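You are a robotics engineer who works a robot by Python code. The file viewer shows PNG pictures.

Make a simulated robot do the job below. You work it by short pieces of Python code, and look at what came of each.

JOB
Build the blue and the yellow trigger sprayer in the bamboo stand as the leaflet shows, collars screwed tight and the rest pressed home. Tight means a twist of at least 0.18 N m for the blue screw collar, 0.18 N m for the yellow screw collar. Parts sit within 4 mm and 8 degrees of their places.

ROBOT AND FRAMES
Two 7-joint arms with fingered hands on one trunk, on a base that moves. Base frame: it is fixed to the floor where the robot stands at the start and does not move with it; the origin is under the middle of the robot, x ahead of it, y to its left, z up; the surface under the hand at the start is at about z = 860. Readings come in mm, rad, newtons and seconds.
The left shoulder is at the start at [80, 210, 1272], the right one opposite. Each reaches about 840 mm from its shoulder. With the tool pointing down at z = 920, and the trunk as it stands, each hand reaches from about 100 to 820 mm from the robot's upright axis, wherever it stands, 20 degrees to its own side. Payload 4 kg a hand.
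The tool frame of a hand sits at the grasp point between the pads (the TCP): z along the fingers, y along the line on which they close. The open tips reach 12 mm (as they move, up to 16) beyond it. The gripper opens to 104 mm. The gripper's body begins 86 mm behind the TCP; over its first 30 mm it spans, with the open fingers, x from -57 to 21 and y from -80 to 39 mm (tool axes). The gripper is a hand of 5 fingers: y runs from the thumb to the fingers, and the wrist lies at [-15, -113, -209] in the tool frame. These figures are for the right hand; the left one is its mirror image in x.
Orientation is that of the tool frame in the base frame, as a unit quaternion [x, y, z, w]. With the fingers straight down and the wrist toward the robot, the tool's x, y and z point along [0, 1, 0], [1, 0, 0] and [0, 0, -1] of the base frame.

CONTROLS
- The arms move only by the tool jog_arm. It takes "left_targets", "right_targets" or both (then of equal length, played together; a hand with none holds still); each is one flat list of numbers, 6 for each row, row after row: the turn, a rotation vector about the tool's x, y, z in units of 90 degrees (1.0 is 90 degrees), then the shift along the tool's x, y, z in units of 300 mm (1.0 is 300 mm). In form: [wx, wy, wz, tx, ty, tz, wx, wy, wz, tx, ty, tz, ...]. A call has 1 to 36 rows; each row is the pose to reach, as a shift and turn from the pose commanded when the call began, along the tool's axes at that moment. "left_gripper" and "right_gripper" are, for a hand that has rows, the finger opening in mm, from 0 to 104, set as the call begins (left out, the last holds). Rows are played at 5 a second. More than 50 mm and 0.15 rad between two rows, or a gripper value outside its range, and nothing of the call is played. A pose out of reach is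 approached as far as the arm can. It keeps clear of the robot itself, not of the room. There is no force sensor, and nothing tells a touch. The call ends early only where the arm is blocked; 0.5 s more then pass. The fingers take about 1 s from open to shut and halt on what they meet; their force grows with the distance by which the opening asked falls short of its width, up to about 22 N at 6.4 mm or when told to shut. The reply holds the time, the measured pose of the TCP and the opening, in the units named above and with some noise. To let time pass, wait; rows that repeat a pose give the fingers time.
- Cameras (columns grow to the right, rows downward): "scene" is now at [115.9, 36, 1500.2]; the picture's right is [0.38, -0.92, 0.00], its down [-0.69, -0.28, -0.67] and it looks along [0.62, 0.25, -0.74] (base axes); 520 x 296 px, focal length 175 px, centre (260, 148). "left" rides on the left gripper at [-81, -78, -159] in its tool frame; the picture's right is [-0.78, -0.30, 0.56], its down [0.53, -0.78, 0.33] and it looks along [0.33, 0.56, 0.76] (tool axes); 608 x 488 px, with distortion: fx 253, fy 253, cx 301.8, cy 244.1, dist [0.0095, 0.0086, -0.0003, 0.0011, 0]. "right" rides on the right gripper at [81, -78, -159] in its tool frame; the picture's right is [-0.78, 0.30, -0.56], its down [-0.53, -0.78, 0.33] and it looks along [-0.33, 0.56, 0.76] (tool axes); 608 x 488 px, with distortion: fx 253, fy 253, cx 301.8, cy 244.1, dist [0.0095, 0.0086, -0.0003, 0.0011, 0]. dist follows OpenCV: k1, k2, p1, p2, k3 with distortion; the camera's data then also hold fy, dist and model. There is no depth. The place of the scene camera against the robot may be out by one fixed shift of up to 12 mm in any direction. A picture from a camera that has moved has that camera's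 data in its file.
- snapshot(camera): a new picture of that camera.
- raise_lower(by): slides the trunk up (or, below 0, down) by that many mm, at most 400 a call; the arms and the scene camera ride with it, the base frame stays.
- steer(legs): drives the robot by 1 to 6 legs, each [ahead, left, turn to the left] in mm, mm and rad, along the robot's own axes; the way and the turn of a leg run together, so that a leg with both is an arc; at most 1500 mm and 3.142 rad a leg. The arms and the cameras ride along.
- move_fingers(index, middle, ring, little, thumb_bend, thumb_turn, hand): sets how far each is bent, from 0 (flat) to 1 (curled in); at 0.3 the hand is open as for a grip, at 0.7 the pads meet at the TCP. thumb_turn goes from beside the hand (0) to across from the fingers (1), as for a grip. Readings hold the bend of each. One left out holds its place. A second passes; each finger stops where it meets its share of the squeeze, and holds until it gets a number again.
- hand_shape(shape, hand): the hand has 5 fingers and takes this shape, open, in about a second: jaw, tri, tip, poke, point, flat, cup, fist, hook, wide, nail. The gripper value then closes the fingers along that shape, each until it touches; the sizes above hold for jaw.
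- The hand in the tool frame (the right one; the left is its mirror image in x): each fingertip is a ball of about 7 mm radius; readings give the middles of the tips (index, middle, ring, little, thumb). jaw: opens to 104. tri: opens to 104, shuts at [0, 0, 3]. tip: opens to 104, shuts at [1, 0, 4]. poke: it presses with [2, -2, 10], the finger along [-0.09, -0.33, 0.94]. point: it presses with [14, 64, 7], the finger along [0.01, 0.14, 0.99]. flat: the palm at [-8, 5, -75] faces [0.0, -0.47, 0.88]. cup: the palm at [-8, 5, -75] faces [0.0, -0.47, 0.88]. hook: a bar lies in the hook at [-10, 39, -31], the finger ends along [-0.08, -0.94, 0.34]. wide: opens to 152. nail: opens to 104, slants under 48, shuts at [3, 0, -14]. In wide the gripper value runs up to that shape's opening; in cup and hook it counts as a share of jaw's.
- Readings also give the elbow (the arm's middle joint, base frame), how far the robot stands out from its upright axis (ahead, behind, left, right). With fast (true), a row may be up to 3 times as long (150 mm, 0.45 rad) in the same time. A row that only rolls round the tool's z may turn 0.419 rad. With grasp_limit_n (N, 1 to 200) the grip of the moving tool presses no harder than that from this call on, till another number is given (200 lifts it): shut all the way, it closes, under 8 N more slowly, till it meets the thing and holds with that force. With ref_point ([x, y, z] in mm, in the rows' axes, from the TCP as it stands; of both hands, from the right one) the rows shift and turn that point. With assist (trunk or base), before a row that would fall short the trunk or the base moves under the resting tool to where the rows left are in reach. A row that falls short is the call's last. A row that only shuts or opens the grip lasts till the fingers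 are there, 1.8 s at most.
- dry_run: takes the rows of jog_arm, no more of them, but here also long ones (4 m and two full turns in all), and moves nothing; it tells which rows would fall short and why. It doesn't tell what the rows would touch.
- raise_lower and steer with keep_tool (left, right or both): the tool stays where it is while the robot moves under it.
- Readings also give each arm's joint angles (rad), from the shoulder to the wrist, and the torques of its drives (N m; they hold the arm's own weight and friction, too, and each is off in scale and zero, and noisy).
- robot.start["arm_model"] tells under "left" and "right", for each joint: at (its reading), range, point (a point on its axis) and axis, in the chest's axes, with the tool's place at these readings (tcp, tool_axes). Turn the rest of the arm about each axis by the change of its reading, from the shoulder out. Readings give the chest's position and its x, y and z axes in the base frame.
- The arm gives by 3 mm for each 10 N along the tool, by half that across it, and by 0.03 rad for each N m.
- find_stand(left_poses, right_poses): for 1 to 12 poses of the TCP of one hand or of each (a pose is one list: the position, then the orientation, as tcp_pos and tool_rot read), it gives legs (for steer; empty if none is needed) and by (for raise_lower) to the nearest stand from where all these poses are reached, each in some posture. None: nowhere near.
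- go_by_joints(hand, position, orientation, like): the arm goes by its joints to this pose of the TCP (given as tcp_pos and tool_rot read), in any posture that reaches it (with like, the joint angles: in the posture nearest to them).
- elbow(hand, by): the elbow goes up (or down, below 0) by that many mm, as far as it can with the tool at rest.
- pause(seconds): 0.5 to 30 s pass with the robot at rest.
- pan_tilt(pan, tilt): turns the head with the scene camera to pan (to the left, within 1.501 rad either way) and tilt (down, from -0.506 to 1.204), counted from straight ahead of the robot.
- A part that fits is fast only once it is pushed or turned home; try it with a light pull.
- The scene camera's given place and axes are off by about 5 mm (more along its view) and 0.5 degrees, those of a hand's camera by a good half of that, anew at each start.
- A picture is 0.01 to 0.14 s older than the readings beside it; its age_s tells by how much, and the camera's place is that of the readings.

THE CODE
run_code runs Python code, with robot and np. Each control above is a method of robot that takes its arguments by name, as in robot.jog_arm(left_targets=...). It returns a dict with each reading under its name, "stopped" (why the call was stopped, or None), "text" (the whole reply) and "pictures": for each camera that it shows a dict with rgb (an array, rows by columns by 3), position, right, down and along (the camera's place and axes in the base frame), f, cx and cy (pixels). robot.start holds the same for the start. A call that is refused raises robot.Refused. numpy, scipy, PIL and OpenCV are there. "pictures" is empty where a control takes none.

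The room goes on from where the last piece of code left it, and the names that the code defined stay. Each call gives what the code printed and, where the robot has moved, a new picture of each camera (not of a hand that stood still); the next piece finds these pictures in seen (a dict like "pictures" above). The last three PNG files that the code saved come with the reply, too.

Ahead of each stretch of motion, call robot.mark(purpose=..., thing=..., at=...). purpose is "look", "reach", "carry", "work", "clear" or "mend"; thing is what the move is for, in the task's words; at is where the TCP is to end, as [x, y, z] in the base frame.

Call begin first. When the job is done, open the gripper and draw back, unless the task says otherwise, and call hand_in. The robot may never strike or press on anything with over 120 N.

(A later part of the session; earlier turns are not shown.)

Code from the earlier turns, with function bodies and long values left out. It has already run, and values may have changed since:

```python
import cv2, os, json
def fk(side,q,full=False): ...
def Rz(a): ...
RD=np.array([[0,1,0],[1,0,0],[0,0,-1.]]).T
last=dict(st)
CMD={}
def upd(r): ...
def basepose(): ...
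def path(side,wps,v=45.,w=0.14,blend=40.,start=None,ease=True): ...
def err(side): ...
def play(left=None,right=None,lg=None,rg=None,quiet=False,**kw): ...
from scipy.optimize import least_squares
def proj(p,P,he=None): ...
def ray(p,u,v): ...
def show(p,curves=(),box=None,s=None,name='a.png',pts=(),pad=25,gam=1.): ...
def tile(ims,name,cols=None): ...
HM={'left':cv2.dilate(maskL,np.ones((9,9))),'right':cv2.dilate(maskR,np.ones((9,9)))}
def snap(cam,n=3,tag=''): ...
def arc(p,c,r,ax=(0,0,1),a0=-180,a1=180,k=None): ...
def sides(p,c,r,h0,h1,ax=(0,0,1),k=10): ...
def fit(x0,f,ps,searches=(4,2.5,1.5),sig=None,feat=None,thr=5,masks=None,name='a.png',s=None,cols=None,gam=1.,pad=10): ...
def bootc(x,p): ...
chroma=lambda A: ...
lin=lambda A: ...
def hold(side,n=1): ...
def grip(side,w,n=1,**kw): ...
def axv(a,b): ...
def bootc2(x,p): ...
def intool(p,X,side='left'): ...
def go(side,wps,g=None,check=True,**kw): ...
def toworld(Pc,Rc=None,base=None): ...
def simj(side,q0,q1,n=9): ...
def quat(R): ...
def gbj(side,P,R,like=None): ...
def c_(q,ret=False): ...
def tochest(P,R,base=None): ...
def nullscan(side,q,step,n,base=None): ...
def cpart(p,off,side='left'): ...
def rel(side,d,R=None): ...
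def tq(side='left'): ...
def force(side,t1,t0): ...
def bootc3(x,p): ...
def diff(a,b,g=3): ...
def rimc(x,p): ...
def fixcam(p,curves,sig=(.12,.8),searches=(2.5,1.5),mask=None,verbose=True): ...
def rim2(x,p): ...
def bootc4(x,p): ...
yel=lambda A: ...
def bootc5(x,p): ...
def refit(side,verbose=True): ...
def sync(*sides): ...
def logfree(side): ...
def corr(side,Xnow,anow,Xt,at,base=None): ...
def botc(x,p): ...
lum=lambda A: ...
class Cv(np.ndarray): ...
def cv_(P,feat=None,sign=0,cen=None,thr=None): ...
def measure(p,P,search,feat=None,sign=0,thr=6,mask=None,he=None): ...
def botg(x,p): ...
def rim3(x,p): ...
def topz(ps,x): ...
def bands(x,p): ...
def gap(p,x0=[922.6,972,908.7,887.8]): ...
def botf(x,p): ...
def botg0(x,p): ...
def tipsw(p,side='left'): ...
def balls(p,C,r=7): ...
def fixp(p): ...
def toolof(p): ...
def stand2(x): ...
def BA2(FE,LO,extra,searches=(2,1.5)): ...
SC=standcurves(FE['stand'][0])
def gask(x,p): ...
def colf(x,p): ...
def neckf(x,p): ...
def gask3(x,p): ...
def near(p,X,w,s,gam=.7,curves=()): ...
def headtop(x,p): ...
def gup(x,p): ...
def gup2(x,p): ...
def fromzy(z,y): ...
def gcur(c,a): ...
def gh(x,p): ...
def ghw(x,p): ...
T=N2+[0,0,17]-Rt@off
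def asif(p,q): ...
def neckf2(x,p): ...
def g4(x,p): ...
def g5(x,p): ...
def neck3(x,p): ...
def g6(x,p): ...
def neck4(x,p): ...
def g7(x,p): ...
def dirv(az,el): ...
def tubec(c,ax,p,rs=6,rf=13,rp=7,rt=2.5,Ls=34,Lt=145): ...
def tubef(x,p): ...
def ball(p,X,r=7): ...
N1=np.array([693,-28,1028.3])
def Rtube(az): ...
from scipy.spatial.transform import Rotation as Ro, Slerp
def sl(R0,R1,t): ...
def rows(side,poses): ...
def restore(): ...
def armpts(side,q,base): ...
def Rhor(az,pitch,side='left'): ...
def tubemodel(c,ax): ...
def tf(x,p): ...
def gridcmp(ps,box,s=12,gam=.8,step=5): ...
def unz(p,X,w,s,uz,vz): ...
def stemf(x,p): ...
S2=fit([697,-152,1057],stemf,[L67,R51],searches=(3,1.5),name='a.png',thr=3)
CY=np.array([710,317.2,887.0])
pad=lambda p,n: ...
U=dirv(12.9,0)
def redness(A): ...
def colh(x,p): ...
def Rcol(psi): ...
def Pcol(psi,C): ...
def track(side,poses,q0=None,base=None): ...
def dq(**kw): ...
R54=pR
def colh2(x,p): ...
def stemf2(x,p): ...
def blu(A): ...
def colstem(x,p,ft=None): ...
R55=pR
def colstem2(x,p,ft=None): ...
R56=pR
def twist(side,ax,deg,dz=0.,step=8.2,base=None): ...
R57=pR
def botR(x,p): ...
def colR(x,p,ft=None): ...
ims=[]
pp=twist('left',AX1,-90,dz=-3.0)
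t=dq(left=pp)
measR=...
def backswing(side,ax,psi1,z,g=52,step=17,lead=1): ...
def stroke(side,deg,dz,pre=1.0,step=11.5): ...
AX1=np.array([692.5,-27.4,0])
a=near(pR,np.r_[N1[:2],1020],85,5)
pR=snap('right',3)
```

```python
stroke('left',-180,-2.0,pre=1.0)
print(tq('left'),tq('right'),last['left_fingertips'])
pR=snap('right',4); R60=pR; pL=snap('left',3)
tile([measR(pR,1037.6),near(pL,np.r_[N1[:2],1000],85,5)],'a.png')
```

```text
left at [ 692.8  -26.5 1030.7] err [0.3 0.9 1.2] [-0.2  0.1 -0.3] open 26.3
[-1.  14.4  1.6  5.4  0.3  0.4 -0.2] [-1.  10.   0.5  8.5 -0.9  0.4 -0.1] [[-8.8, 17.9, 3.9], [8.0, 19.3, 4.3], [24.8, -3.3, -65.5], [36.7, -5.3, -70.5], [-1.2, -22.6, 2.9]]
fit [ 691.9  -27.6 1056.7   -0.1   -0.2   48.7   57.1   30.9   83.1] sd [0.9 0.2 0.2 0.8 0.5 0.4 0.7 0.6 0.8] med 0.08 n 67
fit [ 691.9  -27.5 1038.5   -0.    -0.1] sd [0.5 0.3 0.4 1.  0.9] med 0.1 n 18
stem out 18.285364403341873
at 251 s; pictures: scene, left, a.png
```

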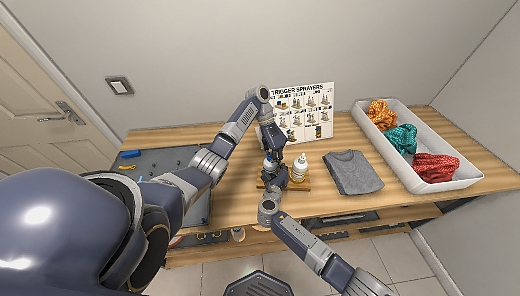

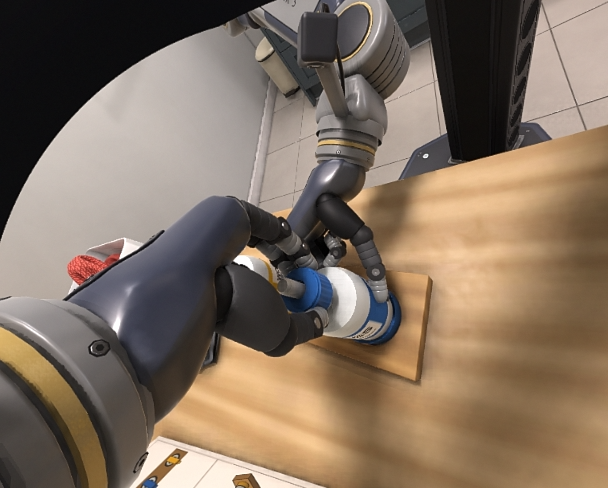

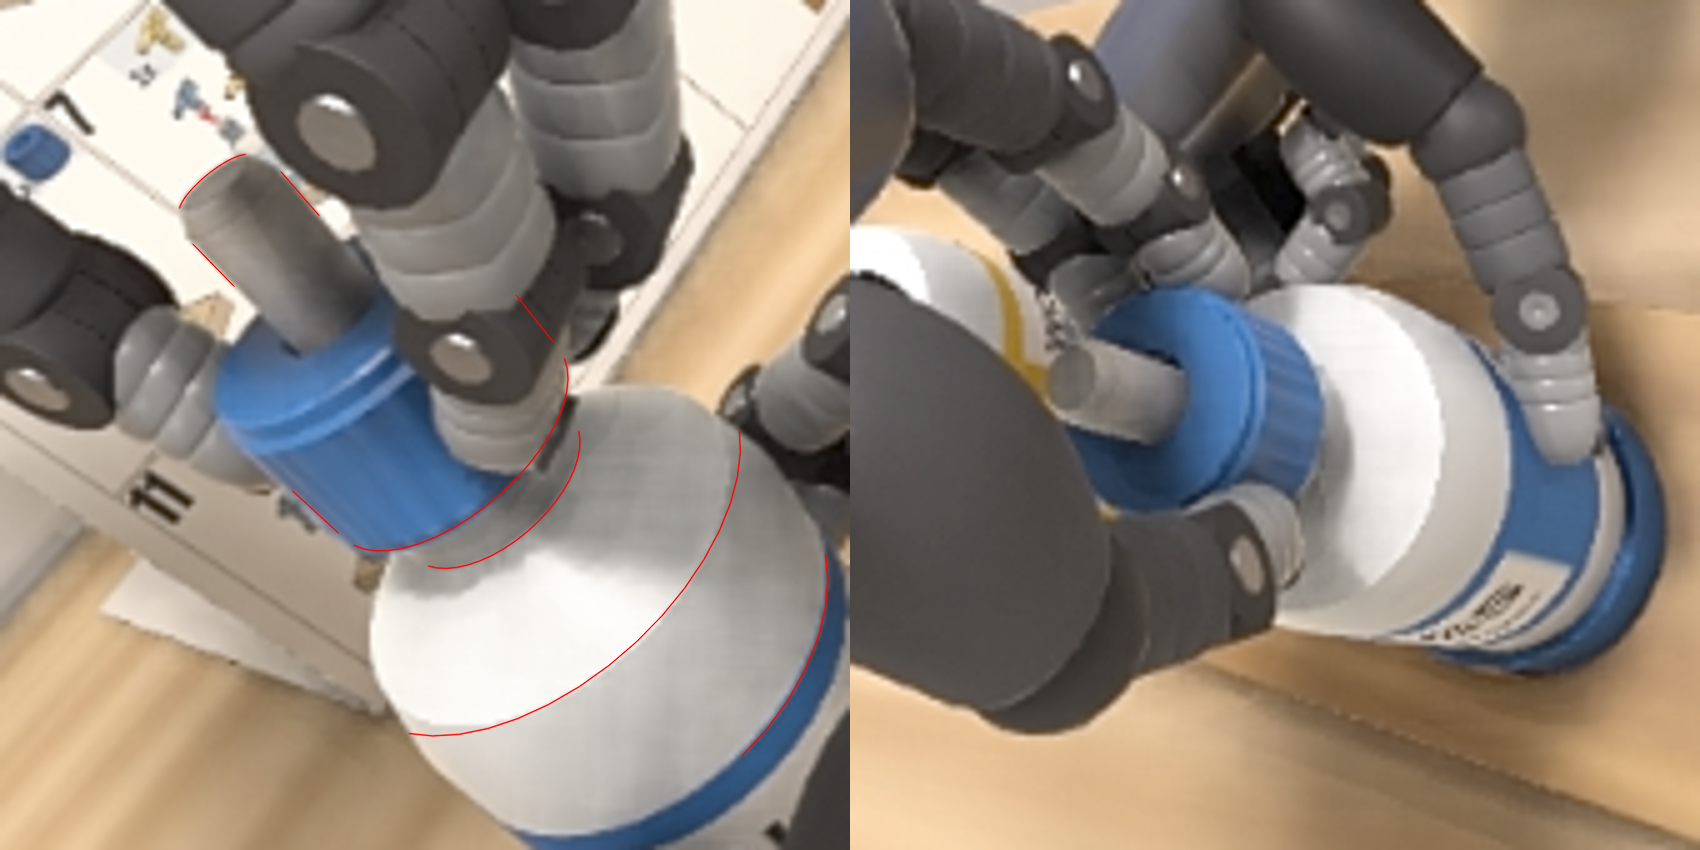

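```python
def measQ(p,zc,zs_=1056.7,c0=(691.8,-27.3),ft=None):
    import io,contextlib
    with contextlib.redirect_stdout(io.StringIO()):
        xb=fit([*c0,zs_,0,0,48.8,57.2,31,83],botR,[p],searches=(3,2,1.5),sig=[1,2,2,1,1,.3,.5,.3,.5],name=None,thr=2.5)
        xc=fit([*xb[:2],zc,0,0],lambda x,p:colR(x,p,ft),[p],searches=(4,2.5,1.5),sig=[.3,.7,3,.5,.5],name=None,thr=4)
    print('stem',xb[:3],'collar top',round(xc[2],2),'stem out',round(xb[2]-xc[2],2))
    return xb[2]-xc[2],near(p,np.r_[c0,1020],85,4,curves=botR(xb,p)+colR(xc,p,ft))
ims=[]; out=18.3; zt=1031.5
for k in range(2):
    backswing('left',AX1,40,zt)
    grip('left',0,n=1,quiet=True)
    stroke('left',-180,-1.3,pre=0.8)
    print(tq('left'),tq('right'),last['left_fingertips'],err('right'))
    pR=snap('right',4); o2,im=measQ(pR,1056.7-out-1.3); ims.append(im)
    d=o2-out; out=o2; zt-=d
    if d<0.8: break
tile(ims,'a.png')
```

```text
tips [[-7.9, 18.5, 3.9], [9.2, 19.2, 4.5], [25.2, -6.6, -59.7], [35.5, -8.1, -66.5], [0.4, -24.1, 3.7]]
left at [ 692.7  -26.8 1029.5] err [0.2 0.6 0.1] [-0.3 -0.   0. ] open 25.8
[-0.9 15.   1.1  4.6  0.4 -0.1 -0.2] [ 0.1 10.9  1.   8.2 -0.9  0.2 -0.2] [[-8.6, 18.4, 3.8], [8.6, 18.5, 4.5], [26.5, -5.0, -66.2], [37.1, -4.7, -69.2], [-0.4, -23.0, 3.6]] (array([-0.8, -0.6, -1.5]), array([-0.1,  0.1,  0. ]))
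stem [ 691.8  -27.1 1056.2] collar top 1036.4 stem out 19.85
tips [[-9.0, 18.4, 4.6], [9.1, 18.9, 3.7], [25.0, -6.3, -59.5], [36.4, -8.3, -66.2], [0.0, -22.8, 3.4]]
left at [ 692.7  -27.1 1028.8] err [0.2 0.3 0.9] [-0.3 -0.1 -0.1] open 24.0
[-0.2 14.8  1.7  4.8  0.4  0.4 -0.3] [-0.2  9.6 -0.4  9.  -0.8  0.5 -0.2] [[-10.4, 17.9, 4.1], [9.1, 18.9, 3.7], [24.7, -4.4, -66.4], [36.9, -4.9, -71.2], [0.0, -22.8, 3.4]] (array([ 0.4, -0.4, -1.6]), array([-0.1,  0.1,  0. ]))
stem [ 693.   -28.2 1056.4] collar top 1035.06 stem out 21.34
at 271 s; pictures: scene, a.png
```

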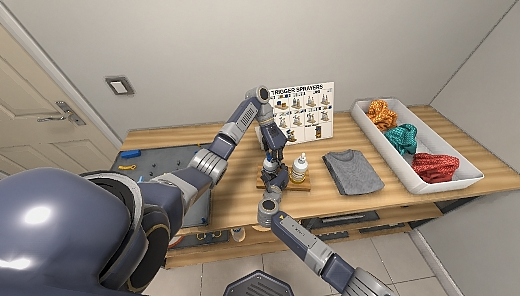

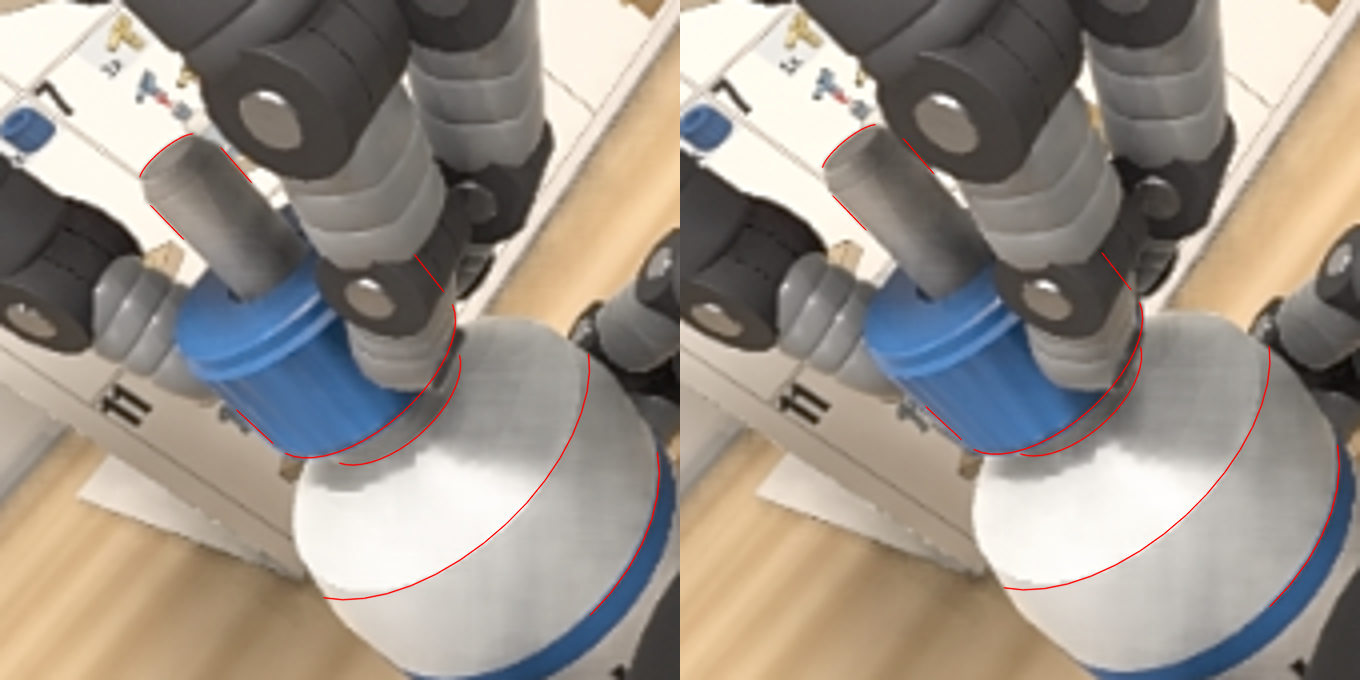

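```python
def tqs(n=8):
    o=[]
    for i in range(n):
        r=upd(robot.snapshot(camera='scene')); o.append(r['left_joint torques']+r['right_joint torques'])
    return np.array(o)
T=tqs(6)
np.set_printoptions(precision=2,suppress=True,linewidth=170)
print(T, last['t'])
def Jw(side,at):
    "rows: joint torque per unit (F[N], M[N m]) exerted by the hand at point 'at' (base frame)"
    b=basepose(); _,_,pts,axs=fk(side,last[side+'_joint angles'],True)
    P=armpts(side,last[side+'_joint angles'],b); A=(Rz(b[2])@axs.T).T
    return np.c_[np.cross(A,np.array(at)-P)/1000,A]
print(Jw('left',[692.5,-27.4,1025])); print(Jw('right',[692.5,-27.4,956]))
```

```text
Traceback (most recent call last):
  File "code154", line 6, in <module>
    T=tqs(6)
  File "code154", line 4, in tqs
    r=upd(robot.snapshot(camera='scene')); o.append(r['left_joint torques']+r['right_joint torques'])
                                                    ~^^^^^^^^^^^^^^^^^^^^^^
KeyError: 'left_joint torques'
at 271 s; pictures: none, as the robot has not moved
```

```python
np.set_printoptions(precision=2,suppress=True,linewidth=170)
def Jw(side,at):
    b=basepose(); _,_,pts,axs=fk(side,last[side+'_joint angles'],True)
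    P=armpts(side,last[side+'_joint angles'],b); A=(Rz(b[2])@axs.T).T
    return np.c_[np.cross(A,np.array(at)-P)/1000,A]
print(Jw('left',[692.5,-27.4,1025])); print(Jw('right',[692.5,-27.4,956]))
Tfree=(tq('left'),tq('right')); print(Tfree); Lfree=snap('left',3); Rfree=pR
backswing('left',AX1,40,zt)
Topen=(tq('left'),tq('right')); print(Topen)
grip('left',0,n=1,quiet=True,grasp_limit_n=12)
print(tq('left'),tq('right'))
stroke('left',-180,-1.3,pre=0.8)
print(tq('left'),tq('right'),last['left_fingertips'],err('right'))
pR=snap('right',4); pL=snap('left',3); o2,im=measQ(pR,1056.7-out-1.3)
tile([im]+gridcmp([Lfree,pL],(265,235,365,345),s=6),'a.png')
```

```text
[[ 0.18  0.41  0.   -0.   -0.    1.  ]
 [ 0.33 -0.01  0.42 -0.04 -1.   -0.  ]
 [ 0.09 -0.04  0.14 -0.83  0.04  0.56]
 [ 0.06 -0.1   0.2  -0.28 -0.89 -0.36]
 [-0.09 -0.18  0.1  -0.92  0.36 -0.18]
 [ 0.19 -0.14 -0.04 -0.39 -0.72  0.58]
 [-0.03  0.02  0.01  0.45  0.39  0.8 ]]
[[ 0.22 -0.53  0.    0.    0.   -1.  ]
 [ 0.39  0.02  0.54  0.05 -1.   -0.  ]
 [ 0.19 -0.31  0.08  0.43  0.02 -0.9 ]
 [-0.02  0.23  0.4   0.76 -0.54  0.35]
 [-0.06  0.   -0.17  0.63  0.75 -0.2 ]
 [ 0.    0.24  0.    0.33 -0.02  0.94]
 [ 0.01 -0.    0.03  0.93 -0.15 -0.33]]
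(array([-0.23, 14.76,  1.73,  4.76,  0.43,  0.37, -0.28]), array([-0.19,  9.59, -0.37,  8.99, -0.84,  0.46, -0.22]))
(array([-0.01, 11.21, -0.26,  5.88, -0.59,  0.25, -0.16]), array([ 1.09, 10.59,  0.97,  8.52, -0.9 ,  0.05, -0.09]))
tips [[-8.5, 19.2, 3.5], [9.1, 19.2, 4.5], [24.9, -7.0, -61.6], [36.5, -7.7, -67.7], [-0.2, -24.1, 2.9]]
[-0.71 11.39 -0.11  5.96 -0.55  0.28 -0.11] [ 0.53 10.73  1.08  8.04 -0.79  0.13 -0.14]
left at [ 692.4  -26.4 1027.5] err [-0.1   1.    1.14] [-0.3  -0.11  0.31] open 26.6
[ 0.2  13.41  1.41  5.    0.18 -0.52 -0.2 ] [ 1.65 11.37  1.37  7.96 -0.87 -0.17 -0.13] [[-8.5, 19.2, 3.5], [8.8, 19.4, 4.6], [25.3, -5.6, -65.9], [36.4, -4.7, -70.8], [-2.9, -22.6, 3.5]] (array([-0.73,  0.31,  0.15]), array([-0.16, -0.02, -0.19]))
stem [ 692.06  -24.83 1055.67] collar top 1032.54 stem out 23.13
at 280 s; pictures: scene
```

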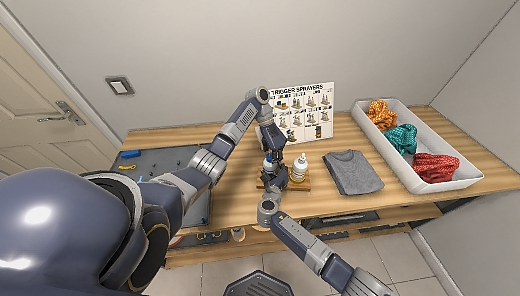

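View /workdir/runs/start0/a.png

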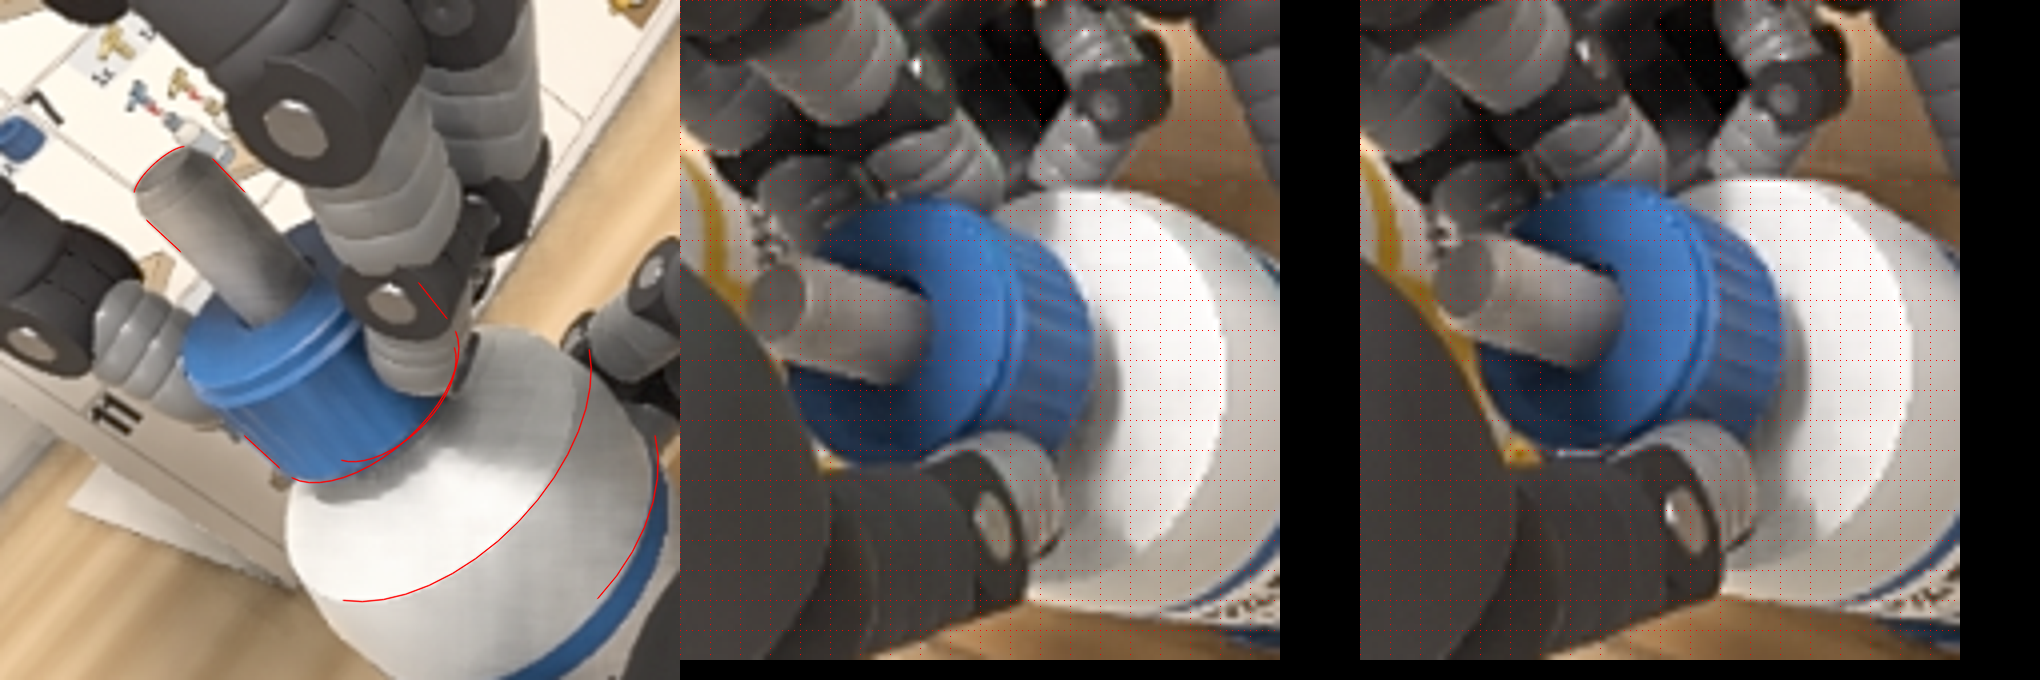

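```python
out=o2; zt=1026.8
backswing('left',AX1,40,zt)
print(tq('left'),tq('right'))
grip('left',0,n=1,quiet=True,grasp_limit_n=12)
Tg=(tq('left'),tq('right')); print(Tg)
ims=[]; Lg=snap('left',3); Rg_=snap('right',3)
for k in range(3):
    stroke('left',-60,-0.4,pre=0.5 if k==0 else 0,step=10)
    print(k,tq('left'),tq('right'),last['left_fingertips'][0],last['left_fingertips'][4],err('right'))
    pR=snap('right',4); pL=snap('left',3); o2,im=measQ(pR,1056.7-out-.3); ims.append(im)
    if tq('left')[6]<-0.42: break
tile(ims+gridcmp([Lg,pL],(265,235,365,345),s=6),'a.png',3)
```

```text
[ 0.17 11.68  0.31  6.01 -0.57  0.17 -0.16] [ 0.71 10.31  0.99  8.12 -0.84  0.1  -0.09]
tips [[-8.7, 20.2, 3.7], [9.4, 21.1, 4.2], [25.0, -6.9, -56.4], [36.0, -9.0, -61.8], [0.7, -24.9, 2.7]]
(array([-1.01, 11.35, -0.3 ,  5.67, -0.51,  0.38, -0.09]), array([ 0.44, 10.51,  0.75,  7.95, -0.73,  0.28, -0.12]))
left at [ 692.5  -28.  1026.3] err [ 0.  -0.6  0.4] [ 0.07 -0.09  0.46] open 26.4
0 [-0.37  9.37  0.26  5.66 -0.06  0.5  -0.42] [ 1.38  9.94  1.15  8.6  -0.84  0.18 -0.16] [-8.0, 19.6, 3.3] [-6.2, -23.7, 2.9] (array([-0.13,  0.31, -0.65]), array([-0.25, -0.04, -0.25]))
stem [ 691.52  -28.11 1055.57] collar top 1033.62 stem out 21.95
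left at [ 690.6  -28.3 1026.2] err [-1.9 -0.9  0.7] [-0.15  0.45 -0.36] open 21.0
1 [ 2.74 12.86  2.41  4.15 -0.67  1.64 -0.45] [ 0.66  5.13  0.24  7.24 -0.35 -0.47 -0.34] [-7.1, 8.4, 1.1] [-7.8, -12.8, 0.8] (array([3.17, 1.31, 0.75]), array([ 0.01, -0.14,  0.04]))
stem [ 691.75  -28.08 1056.31] collar top 1034.05 stem out 22.26
at 289 s; pictures: scene, right, left
```

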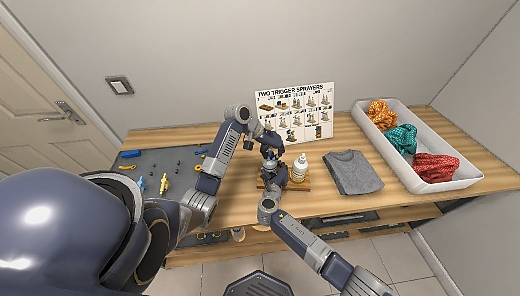

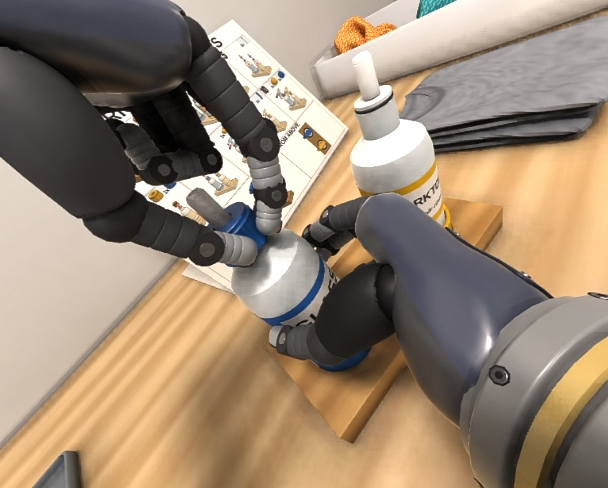

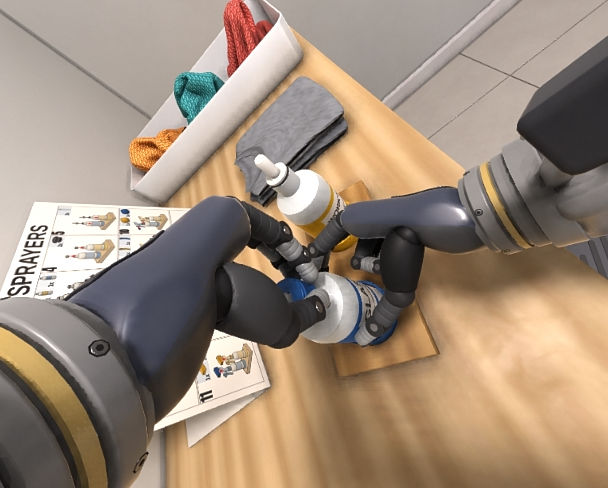

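```python
Lslip=pL; Rslip=pR
grip('left',54,n=1)
print(tq('left'),tq('right'),err('right'),last['right_fingertips'])
pR=snap('right',4); pL=snap('left',4); ps=snap('scene',4); R61=pR; L78=pL
o2,im=measQ(pR,1033.6)
print(len(SC))
tile([show(pR,SC,box=(180,30,530,460),s=2,name=None),show(pL,SC,box=(220,130,470,400),s=3,name=None)],'b.png')
tile([im,ims[0],ims[1]],'a.png')
```

```text
left at [ 693.8  -26.9 1024.1] err [ 1.3  0.5 -1.4] [-0.01  0.11 -0.02] open 54.2
tips [[-7.8, 34.3, 3.4], [8.9, 33.6, 3.4], [24.8, -6.6, -56.8], [35.7, -9.4, -62.3], [-0.3, -36.2, 3.1]]
[-0.42 11.7   1.54  6.26  0.46  0.45 -0.1 ] [ 0.61  8.51  1.01  6.74 -0.55  0.09 -0.24] (array([-1.43, -0.79, -0.35]), array([0.06, 0.04, 0.09])) [[9.6, 32.5, 4.4], [-8.4, 33.6, 4.3], [-25.4, -3.7, -66.9], [-36.8, -4.6, -71.0], [-1.3, -36.3, 2.9]]
stem [ 691.71  -26.34 1057.09] collar top 1034.0 stem out 23.09
6
at 291 s; pictures: scene, right, left, b.png
```

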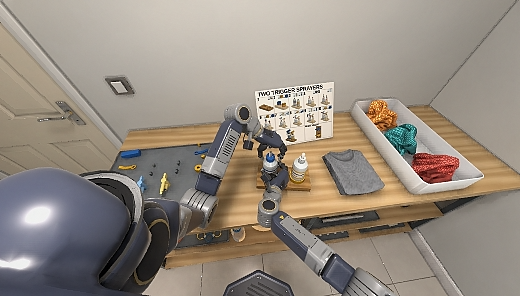

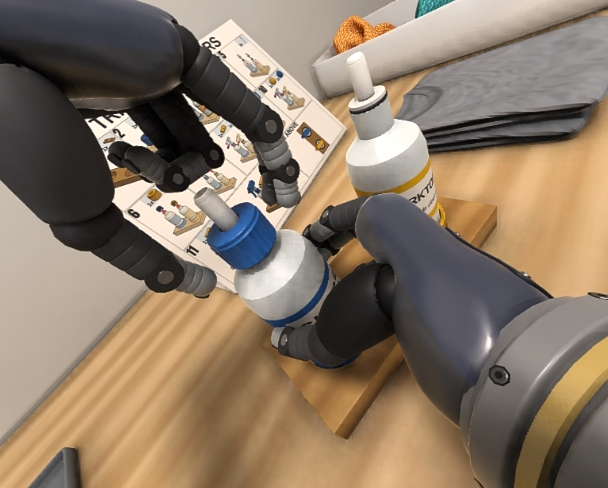

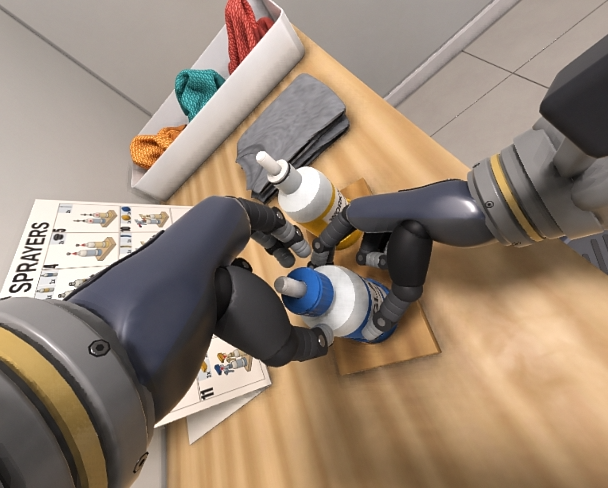

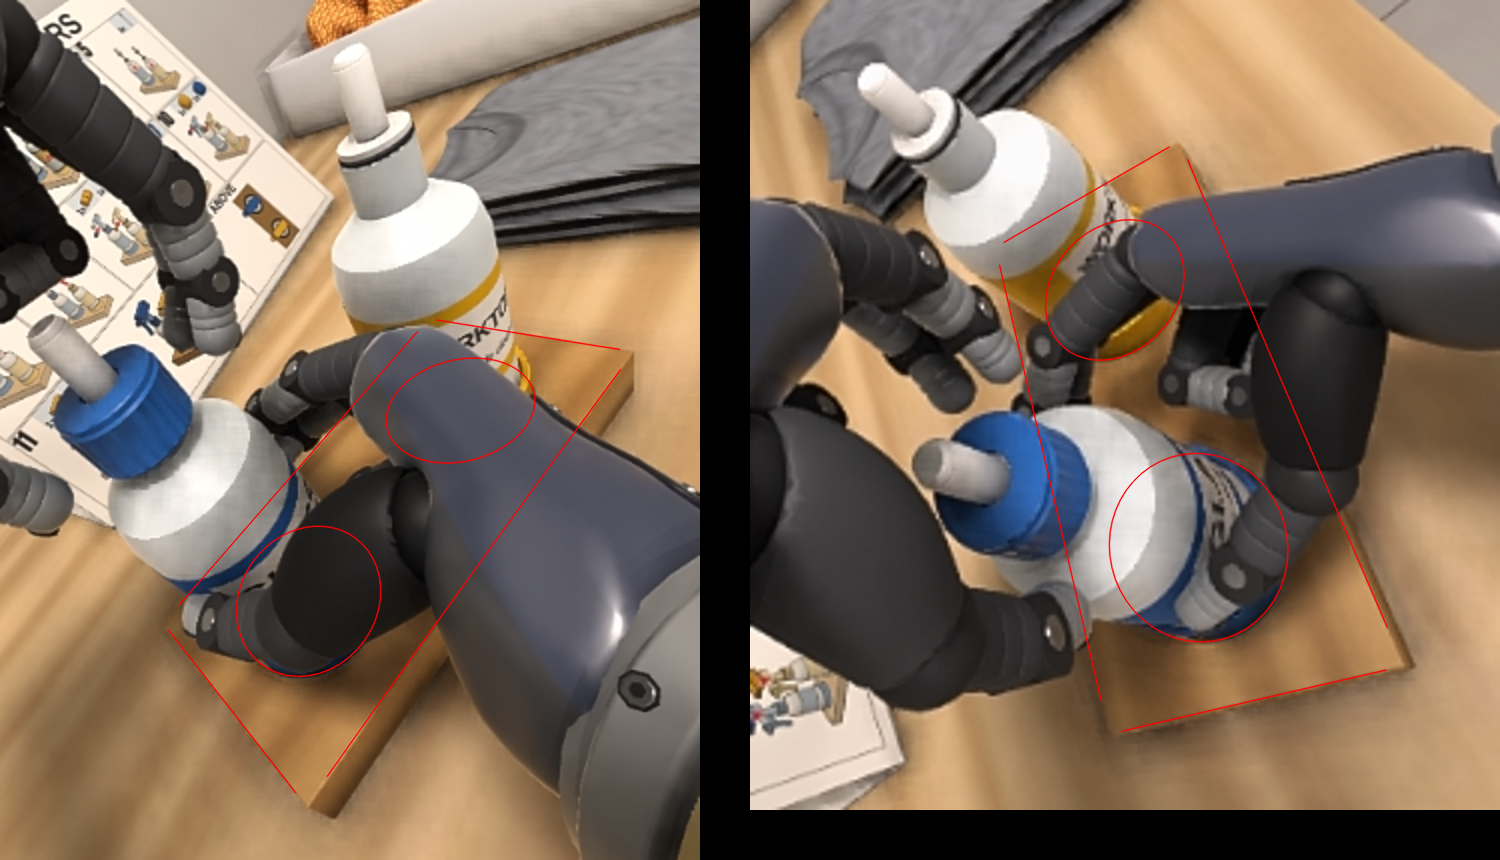

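```python
T0=(tq('left'),tq('right'))
grip('left',0,n=1,quiet=True,grasp_limit_n=14)
T1=(tq('left'),tq('right')); print(T1)
Ra=snap('right',4); pics=[Ra]; TT=[]
for k in range(3):
    P_,R_=CMD['left']
    play(left=[(P_,Rz(-4)@R_),(P_,Rz(-8)@R_)])
    TT.append((tq('left'),tq('right')))
    JL=Jw('left',[692.5,-27.4,1022]); W=np.diag([1/.5,1/.6,1/.4,1/.3,1/.15,1/.15,1/.05])
    d=tq('left')-T1[0]; Aw=np.vstack([W@JL,np.diag([1/8,1/8,1/8,1/.1,1/.1,1/2])])
    w_=np.linalg.lstsq(Aw,np.r_[W@d,np.zeros(6)],rcond=None)[0]
    print(k,d,'wrench',w_,'thumb',last['left_fingertips'][4],tq('right')-T1[1])
    pics.append(snap('right',4))
    if w_[5]<-0.3: break
tile([near(p,np.r_[N1[:2],1024],42,8,gam=.6) for p in pics],'a.png',2)
```

```text
tips [[-7.6, 18.2, 4.6], [8.7, 18.7, 2.9], [23.7, -6.9, -60.9], [36.3, -8.2, -67.7], [0.1, -23.4, 3.0]]
(array([-0.23, 11.69,  1.47,  6.55,  0.48,  0.56, -0.15]), array([-0.27,  9.94,  0.56,  6.87, -0.59,  0.1 , -0.11]))
left at [ 694.1  -27.2 1023.9] err [ 1.6  0.2 -1.6] [-0.11 -0.12  0.18] open 27.4
0 [ 0.54  0.11 -0.16 -0.11  0.17 -0.48 -0.1 ] wrench [-1.3   1.3   0.76 -0.03  0.02 -0.18] thumb [-3.0, -24.1, 2.8] [ 0.81 -0.04  0.67  0.56 -0.17  0.07 -0.02]
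left at [ 693.4  -27.8 1024.6] err [ 0.9 -0.4 -0.9] [-0.11  0.01  0.73] open 26.1
1 [-1.06  0.72 -0.36 -0.33  0.36 -0.83 -0.04] wrench [-2.67  0.42  0.96  0.03  0.05 -0.23] thumb [-1.0, -24.7, 3.0] [ 1.15  0.24  0.33  1.03 -0.26  0.12 -0.02]
left at [ 693.3  -27.7 1024.9] err [ 0.8 -0.3 -0.6] [-0.21  0.14  0.56] open 25.3
2 [-1.18  1.28 -0.66 -1.02  0.24 -1.31 -0.13] wrench [-3.4   1.51  0.48  0.05  0.09 -0.41] thumb [0.9, -23.2, 2.4] [ 0.9   1.57  0.87 -0.62 -0.08  0.07 -0.06]
at 296 s; pictures: scene, left, a.png
```

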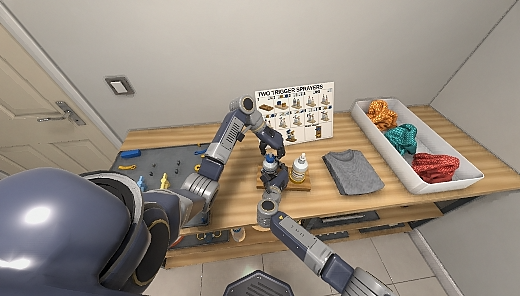

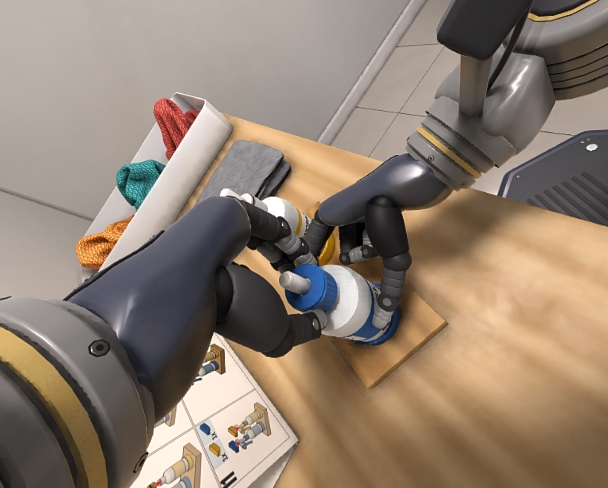

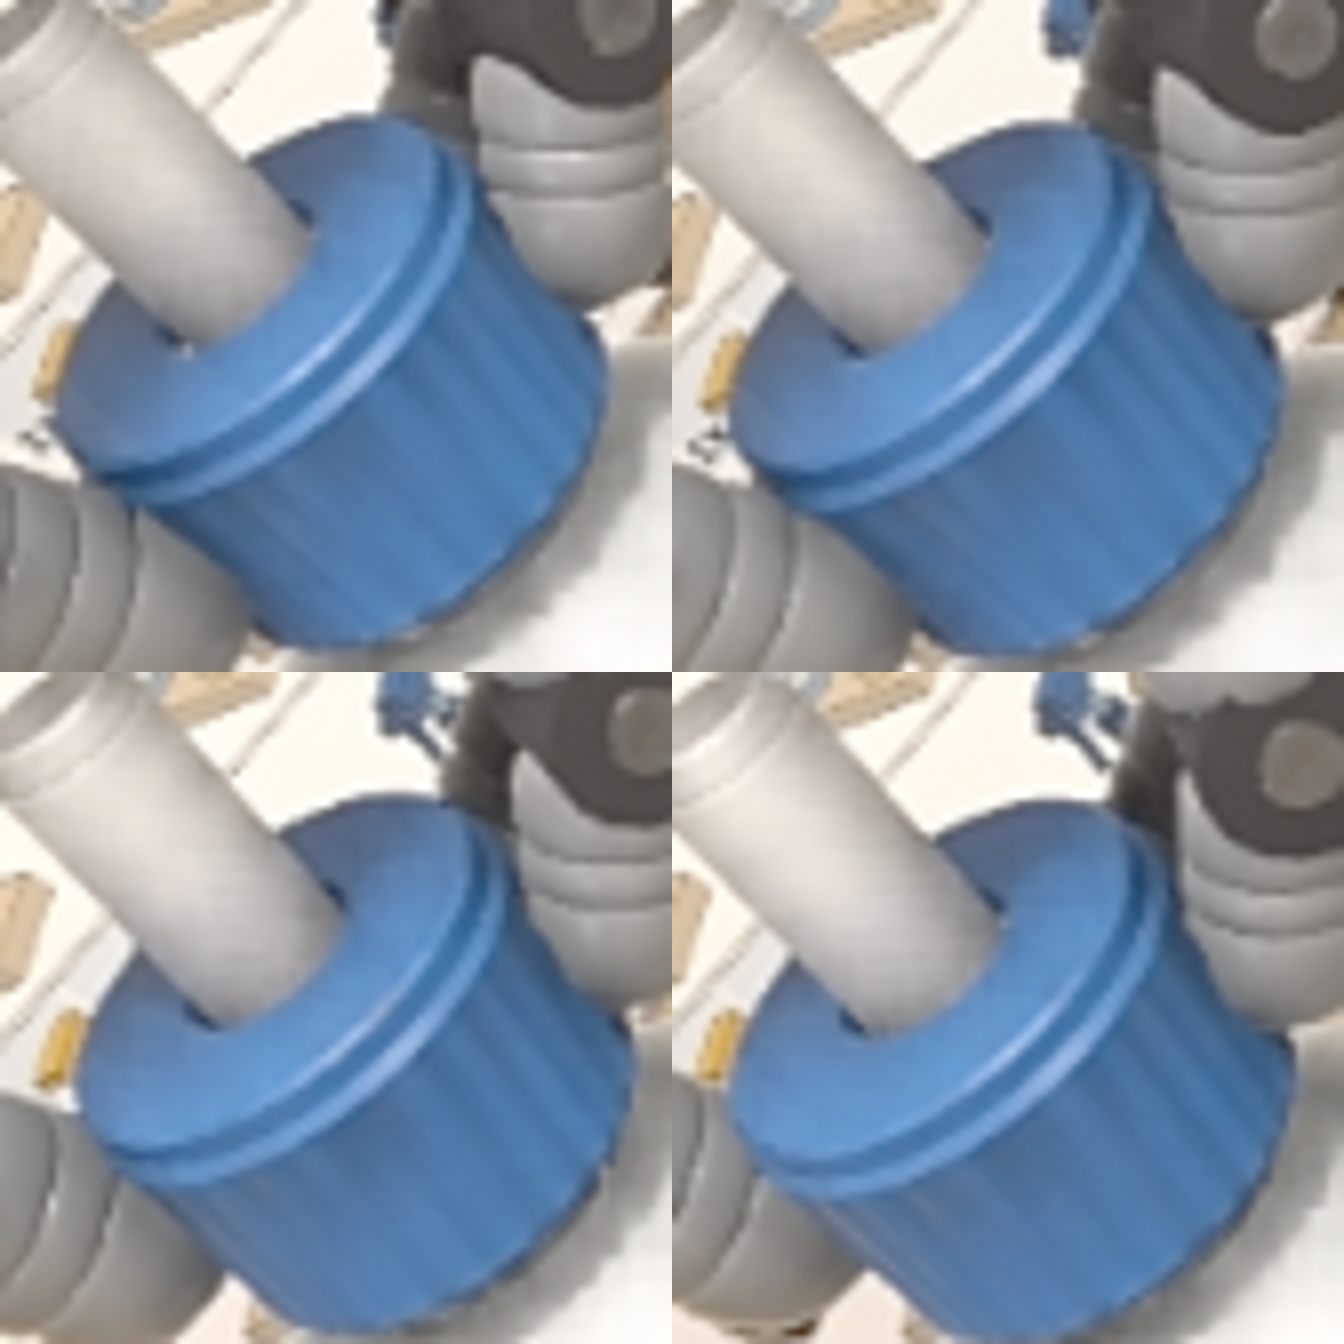

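```python
def unwrap(p,c,r,z0,z1,a0,a1,s=6,sz=6):
    an=np.radians(np.arange(a0,a1,1/s)); zs=np.arange(z1,z0,-1/sz)
    P=np.stack([c[0]+r*np.cos(an)[None,:]+0*zs[:,None],c[1]+r*np.sin(an)[None,:]+0*zs[:,None],zs[:,None]+0*an[None,:]],-1)
    q=proj(p,P.reshape(-1,3)).reshape(P.shape[:2]+(2,)).astype(np.float32)
    return cv2.remap(p['rgb'],q[...,0],q[...,1],cv2.INTER_CUBIC)
import io,contextlib
o=[];prof=[]
for p in pics:
    with contextlib.redirect_stdout(io.StringIO()):
        xc=fit([691.8,-26.5,1034,0,0],colR,[p],searches=(4,2.5,1.5),sig=[.3,2,2,.5,.5],name=None,thr=4)
    az0=np.degrees(np.arctan2(*(p['position']-xc[:3])[1::-1]))%360
    im=unwrap(p,xc,17.1,xc[2]-19,xc[2]-4,110,230,s=8,sz=6).astype(float)
    g=im.mean(-1).mean(0); g=g-cv2.GaussianBlur(g[None],(0,0),50)[0]; prof.append(g)
    im2=im-cv2.GaussianBlur(im,(0,0),40); o.append(np.clip(128+im2*10,0,255).astype(np.uint8)); print(xc,az0)
for g in prof:
    an=np.radians(np.arange(110,230,1/8)); w_=np.hanning(len(g))
    amp=[abs(np.sum(g*w_*np.exp(1j*k*an))) for k in range(12,50)]; k=12+int(np.argmax(amp)); print(k,[round(np.degrees(np.angle(np.sum(g*w_*np.exp(1j*kk*an))))/kk,1) for kk in (k,24,30,32,36)])
tile(o,'a.png',1)
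tile([unwrap(p,[691.8,-26.5],31,925,978,120,250,s=6,sz=4) for p in (R54,R60,Rg_,R61,pics[0],pics[-1])],'b.png',2)
```

```text
[ 700.65  -26.4  1027.      0.03    1.35] 176.35124548912373
[ 700.11  -26.37 1027.19    0.06    0.01] 175.94336122744065
[ 691.82  -25.88 1030.95   -0.02   -0.  ] 175.8108580334797
[ 691.79  -25.56 1030.87   -0.01   -1.75] 175.7690336986862
22 [np.float64(-3.2), np.float64(-2.7), np.float64(5.0), np.float64(4.9), np.float64(2.5)]
22 [np.float64(-4.6), np.float64(-3.8), np.float64(2.2), np.float64(3.1), np.float64(1.1)]
24 [np.float64(-2.9), np.float64(-2.9), np.float64(1.1), np.float64(3.5), np.float64(3.4)]
25 [np.float64(2.5), np.float64(-5.2), np.float64(-0.6), np.float64(1.0), np.float64(0.8)]
at 296 s; pictures: a.png, b.png
```

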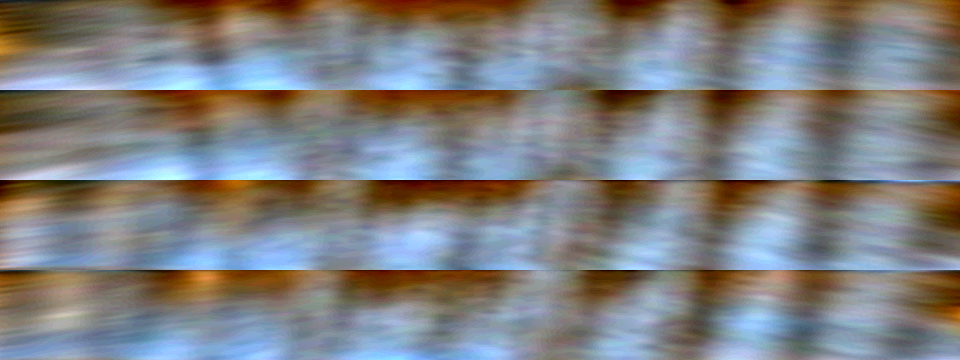

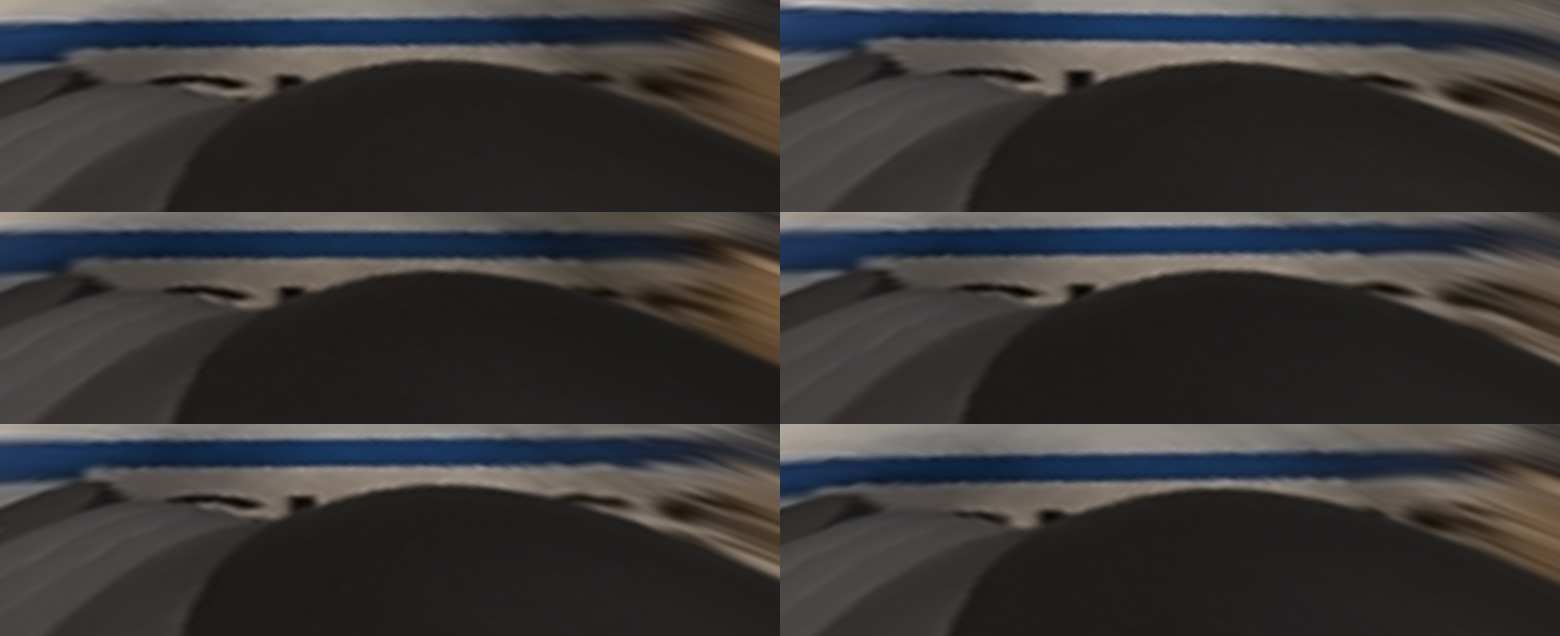

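```python
La=snap('left',6); Ra=snap('right',6); Ta=(tq('left'),tq('right')); ea=(err('left'),err('right'))
grip('left',50,n=1,quiet=True)
Lb=snap('left',6); Rb=snap('right',6); Tb=(tq('left'),tq('right')); eb=(err('left'),err('right'))
print(Ta[0]-Tb[0],Ta[1]-Tb[1]); print(ea,eb)
def relrot(pa,pb,mask):
    ga=cv2.cvtColor(pa['rgb'],cv2.COLOR_RGB2GRAY); gb=cv2.cvtColor(pb['rgb'],cv2.COLOR_RGB2GRAY)
    pts=cv2.goodFeaturesToTrack(ga,400,0.01,5,mask=mask.astype(np.uint8))
    q,st,e=cv2.calcOpticalFlowPyrLK(ga,gb,pts,None,winSize=(15,15),maxLevel=2)
    ok=st[:,0]==1; return pts[ok,0],q[ok,0]
def campose_delta(pa,pb,mask,depthfun):
    a,b=relrot(pa,pb,mask); X=np.array([depthfun(pa,u,v) for u,v in a])
    o,R=pa['position'],np.array([pa['right'],pa['down'],pa['along']]).T
    def res(v):
        p2={k:w for k,w in pa.items() if k!='_R'}; Q=Ro.from_rotvec(np.radians(v[:3])).as_matrix()
        p2['right'],p2['down'],p2['along']=(Q@R).T; p2['position']=o+v[3:]
        return np.r_[(proj(p2,X)-b).ravel(),v[3:]/3*.1]
    so=least_squares(res,np.zeros(6),loss='cauchy',f_scale=.15)
    sd=np.sqrt(np.diag(np.linalg.pinv(so.jac.T@so.jac)))*.15
    return so.x,sd,len(a),np.median(abs(so.fun))
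def dep(p,u,v):
    o,d=ray(p,u,v); t=1500
    if d[2]<0:
        t=(861-o[2])/d[2]; X=o+d*t
        if X@U<478: t=(0-o[2])/d[2]
    if d[0]>0.05:
        t2=(900-o[0])/d[0]; X=o+d*t2
        if t2<t and -260<X[1]<60 and X[2]<1150: t=t2
    return o+d*t
mL=np.zeros((488,608),bool); mL[380:488,150:290]=1; mL[95:270,75:200]=1; mL[0:200,380:440]=1; mL[140:185,205:290]=1; mL[180:250,500:608]=1; mL[330:400,400:450]=1
mL&=HM['left']==0
mR=np.zeros((488,608),bool); mR[0:170,420:608]=1; mR[10:90,300:420]=1; mR[60:200,290:335]=1; mR[400:488,0:100]=1; mR[410:440,320:370]=1
print(campose_delta(Lb,La,mL,dep)); print(campose_delta(Rb,Ra,mR,dep))
for s,k,at in (('left',0,[692.5,-27.4,1022]),('right',1,[692.5,-27.4,956])):
    J=Jw(s,at); W=np.diag([1/.5,1/.6,1/.4,1/.3,1/.15,1/.15,1/.05]); d=Ta[k]-Tb[k]
    Aw=np.vstack([W@J,np.diag([1/8,1/8,1/8,1/.15,1/.15,1/2])])
    print(s,np.linalg.lstsq(Aw,np.r_[W@d,np.zeros(6)],rcond=None)[0],np.sqrt(np.diag(np.linalg.inv(Aw.T@Aw))))
print(CMD['left'][1].T@Jw('left',[692.5,-27.4,1022])[6,3:])
```

```text
tips [[-8.5, 32.0, 3.4], [9.5, 31.6, 4.1], [26.0, -6.7, -58.4], [36.6, -9.0, -64.4], [-0.4, -32.6, 2.8]]
[-1.09 -0.29 -0.78 -0.03  0.18 -0.97 -0.16] [-0.43  2.12  0.37 -1.62  0.05  0.13  0.03]
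((array([ 0.8, -0.3, -0.6]), array([-0.21,  0.14,  0.56])), (array([-1.43, -0.59,  1.55]), array([-0.17, -0.12, -0.35]))) ((array([-0.2,  0.3, -0.1]), array([-0.23,  0.03,  0.22])), (array([ 0.17,  0.81, -1.65]), array([-0.17,  0.08,  0.23])))
(array([-0.02,  0.01,  0.43, -0.78, -0.34, -0.5 ]), array([0.01, 0.01, 0.01, 0.16, 0.04, 0.11]), 223, np.float64(0.07197910583226985))
(array([-0.17, -0.13, -0.39, -1.02,  1.3 ,  0.01]), array([0.01, 0.01, 0.01, 0.09, 0.14, 0.08]), 137, np.float64(0.24557590515775019))
left [-2.87  0.59  0.39  0.1   0.01 -0.37] [0.83 0.76 0.86 0.13 0.14 0.1 ]
right [ 8.77  4.27 -4.14 -0.21 -0.08 -0.78] [1.7  1.54 0.86 0.12 0.14 0.36]
[-0.01 -0.6  -0.8 ]
at 297 s; pictures: scene, left
```

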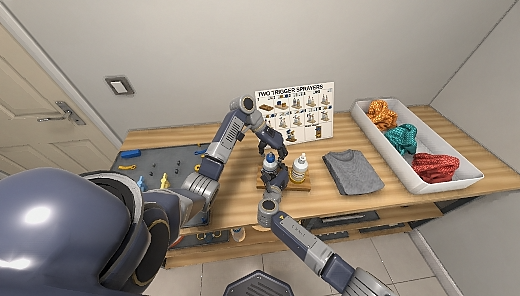

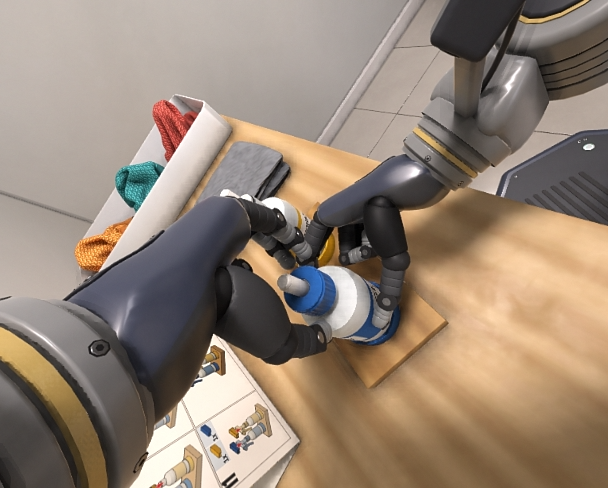

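```python
np.set_printoptions(precision=1,suppress=True,linewidth=170)
PR,RR=CMD['right']; PL,RL=CMD['left']
Rc=Rz(12)@RD; Pc=CY+[0.6,0.3,-4.5]
pl=path('left',[(PL+[0,0,62],RL,25),(np.array([705,150,1075.]),sl(RL,Rc,.6)),(Pc+[0,-8,75],Rc),(Pc+[0,0,34],Rc,25)])
for az in (60,50,45):
    Rh2=Rhor(az,25,'right'); Ph2=np.r_[S2[:2]+[.8,.3],956]-Rh2@np.array([0,0,2.0])
    back=-dirv(az-15,0)
    pr=[(PR,RR)]*2+path('right',[(PR+[-92,-8,12],RR,25),(np.array([590,-140,975.]),sl(RR,Rh2,.6)),(Ph2+back*85+[0,0,12],Rh2),(Ph2,Rh2,22)],blend=25)
    n=max(len(pl),len(pr)); o=track('right',pr)
    ex=[(np.r_[S2[:2],1100],Rz(15)@RD)]+[(np.r_[S2[:2],1030],Rz(s)@RD) for s in (30,0,-30,-60,-90,-120,-135,-150)]
    print(az,len(pl),len(pr),o[-1][0],dq(left=pad(pl,n)+ex,right=pad(pr,n+len(ex)))[:330])
```

```text
60 20 15 [-1.1  0.4  1.2  1.2  0.9 -0.7 -0.1] every row is in reach
50 20 15 [-1.   0.2  0.7  1.3  0.7 -0.3  0.4] every row is in reach
45 20 15 [-0.6  0.1  0.3  1.3 -0.  -0.2  1.3] every row is in reach
at 297 s; pictures: scene
```

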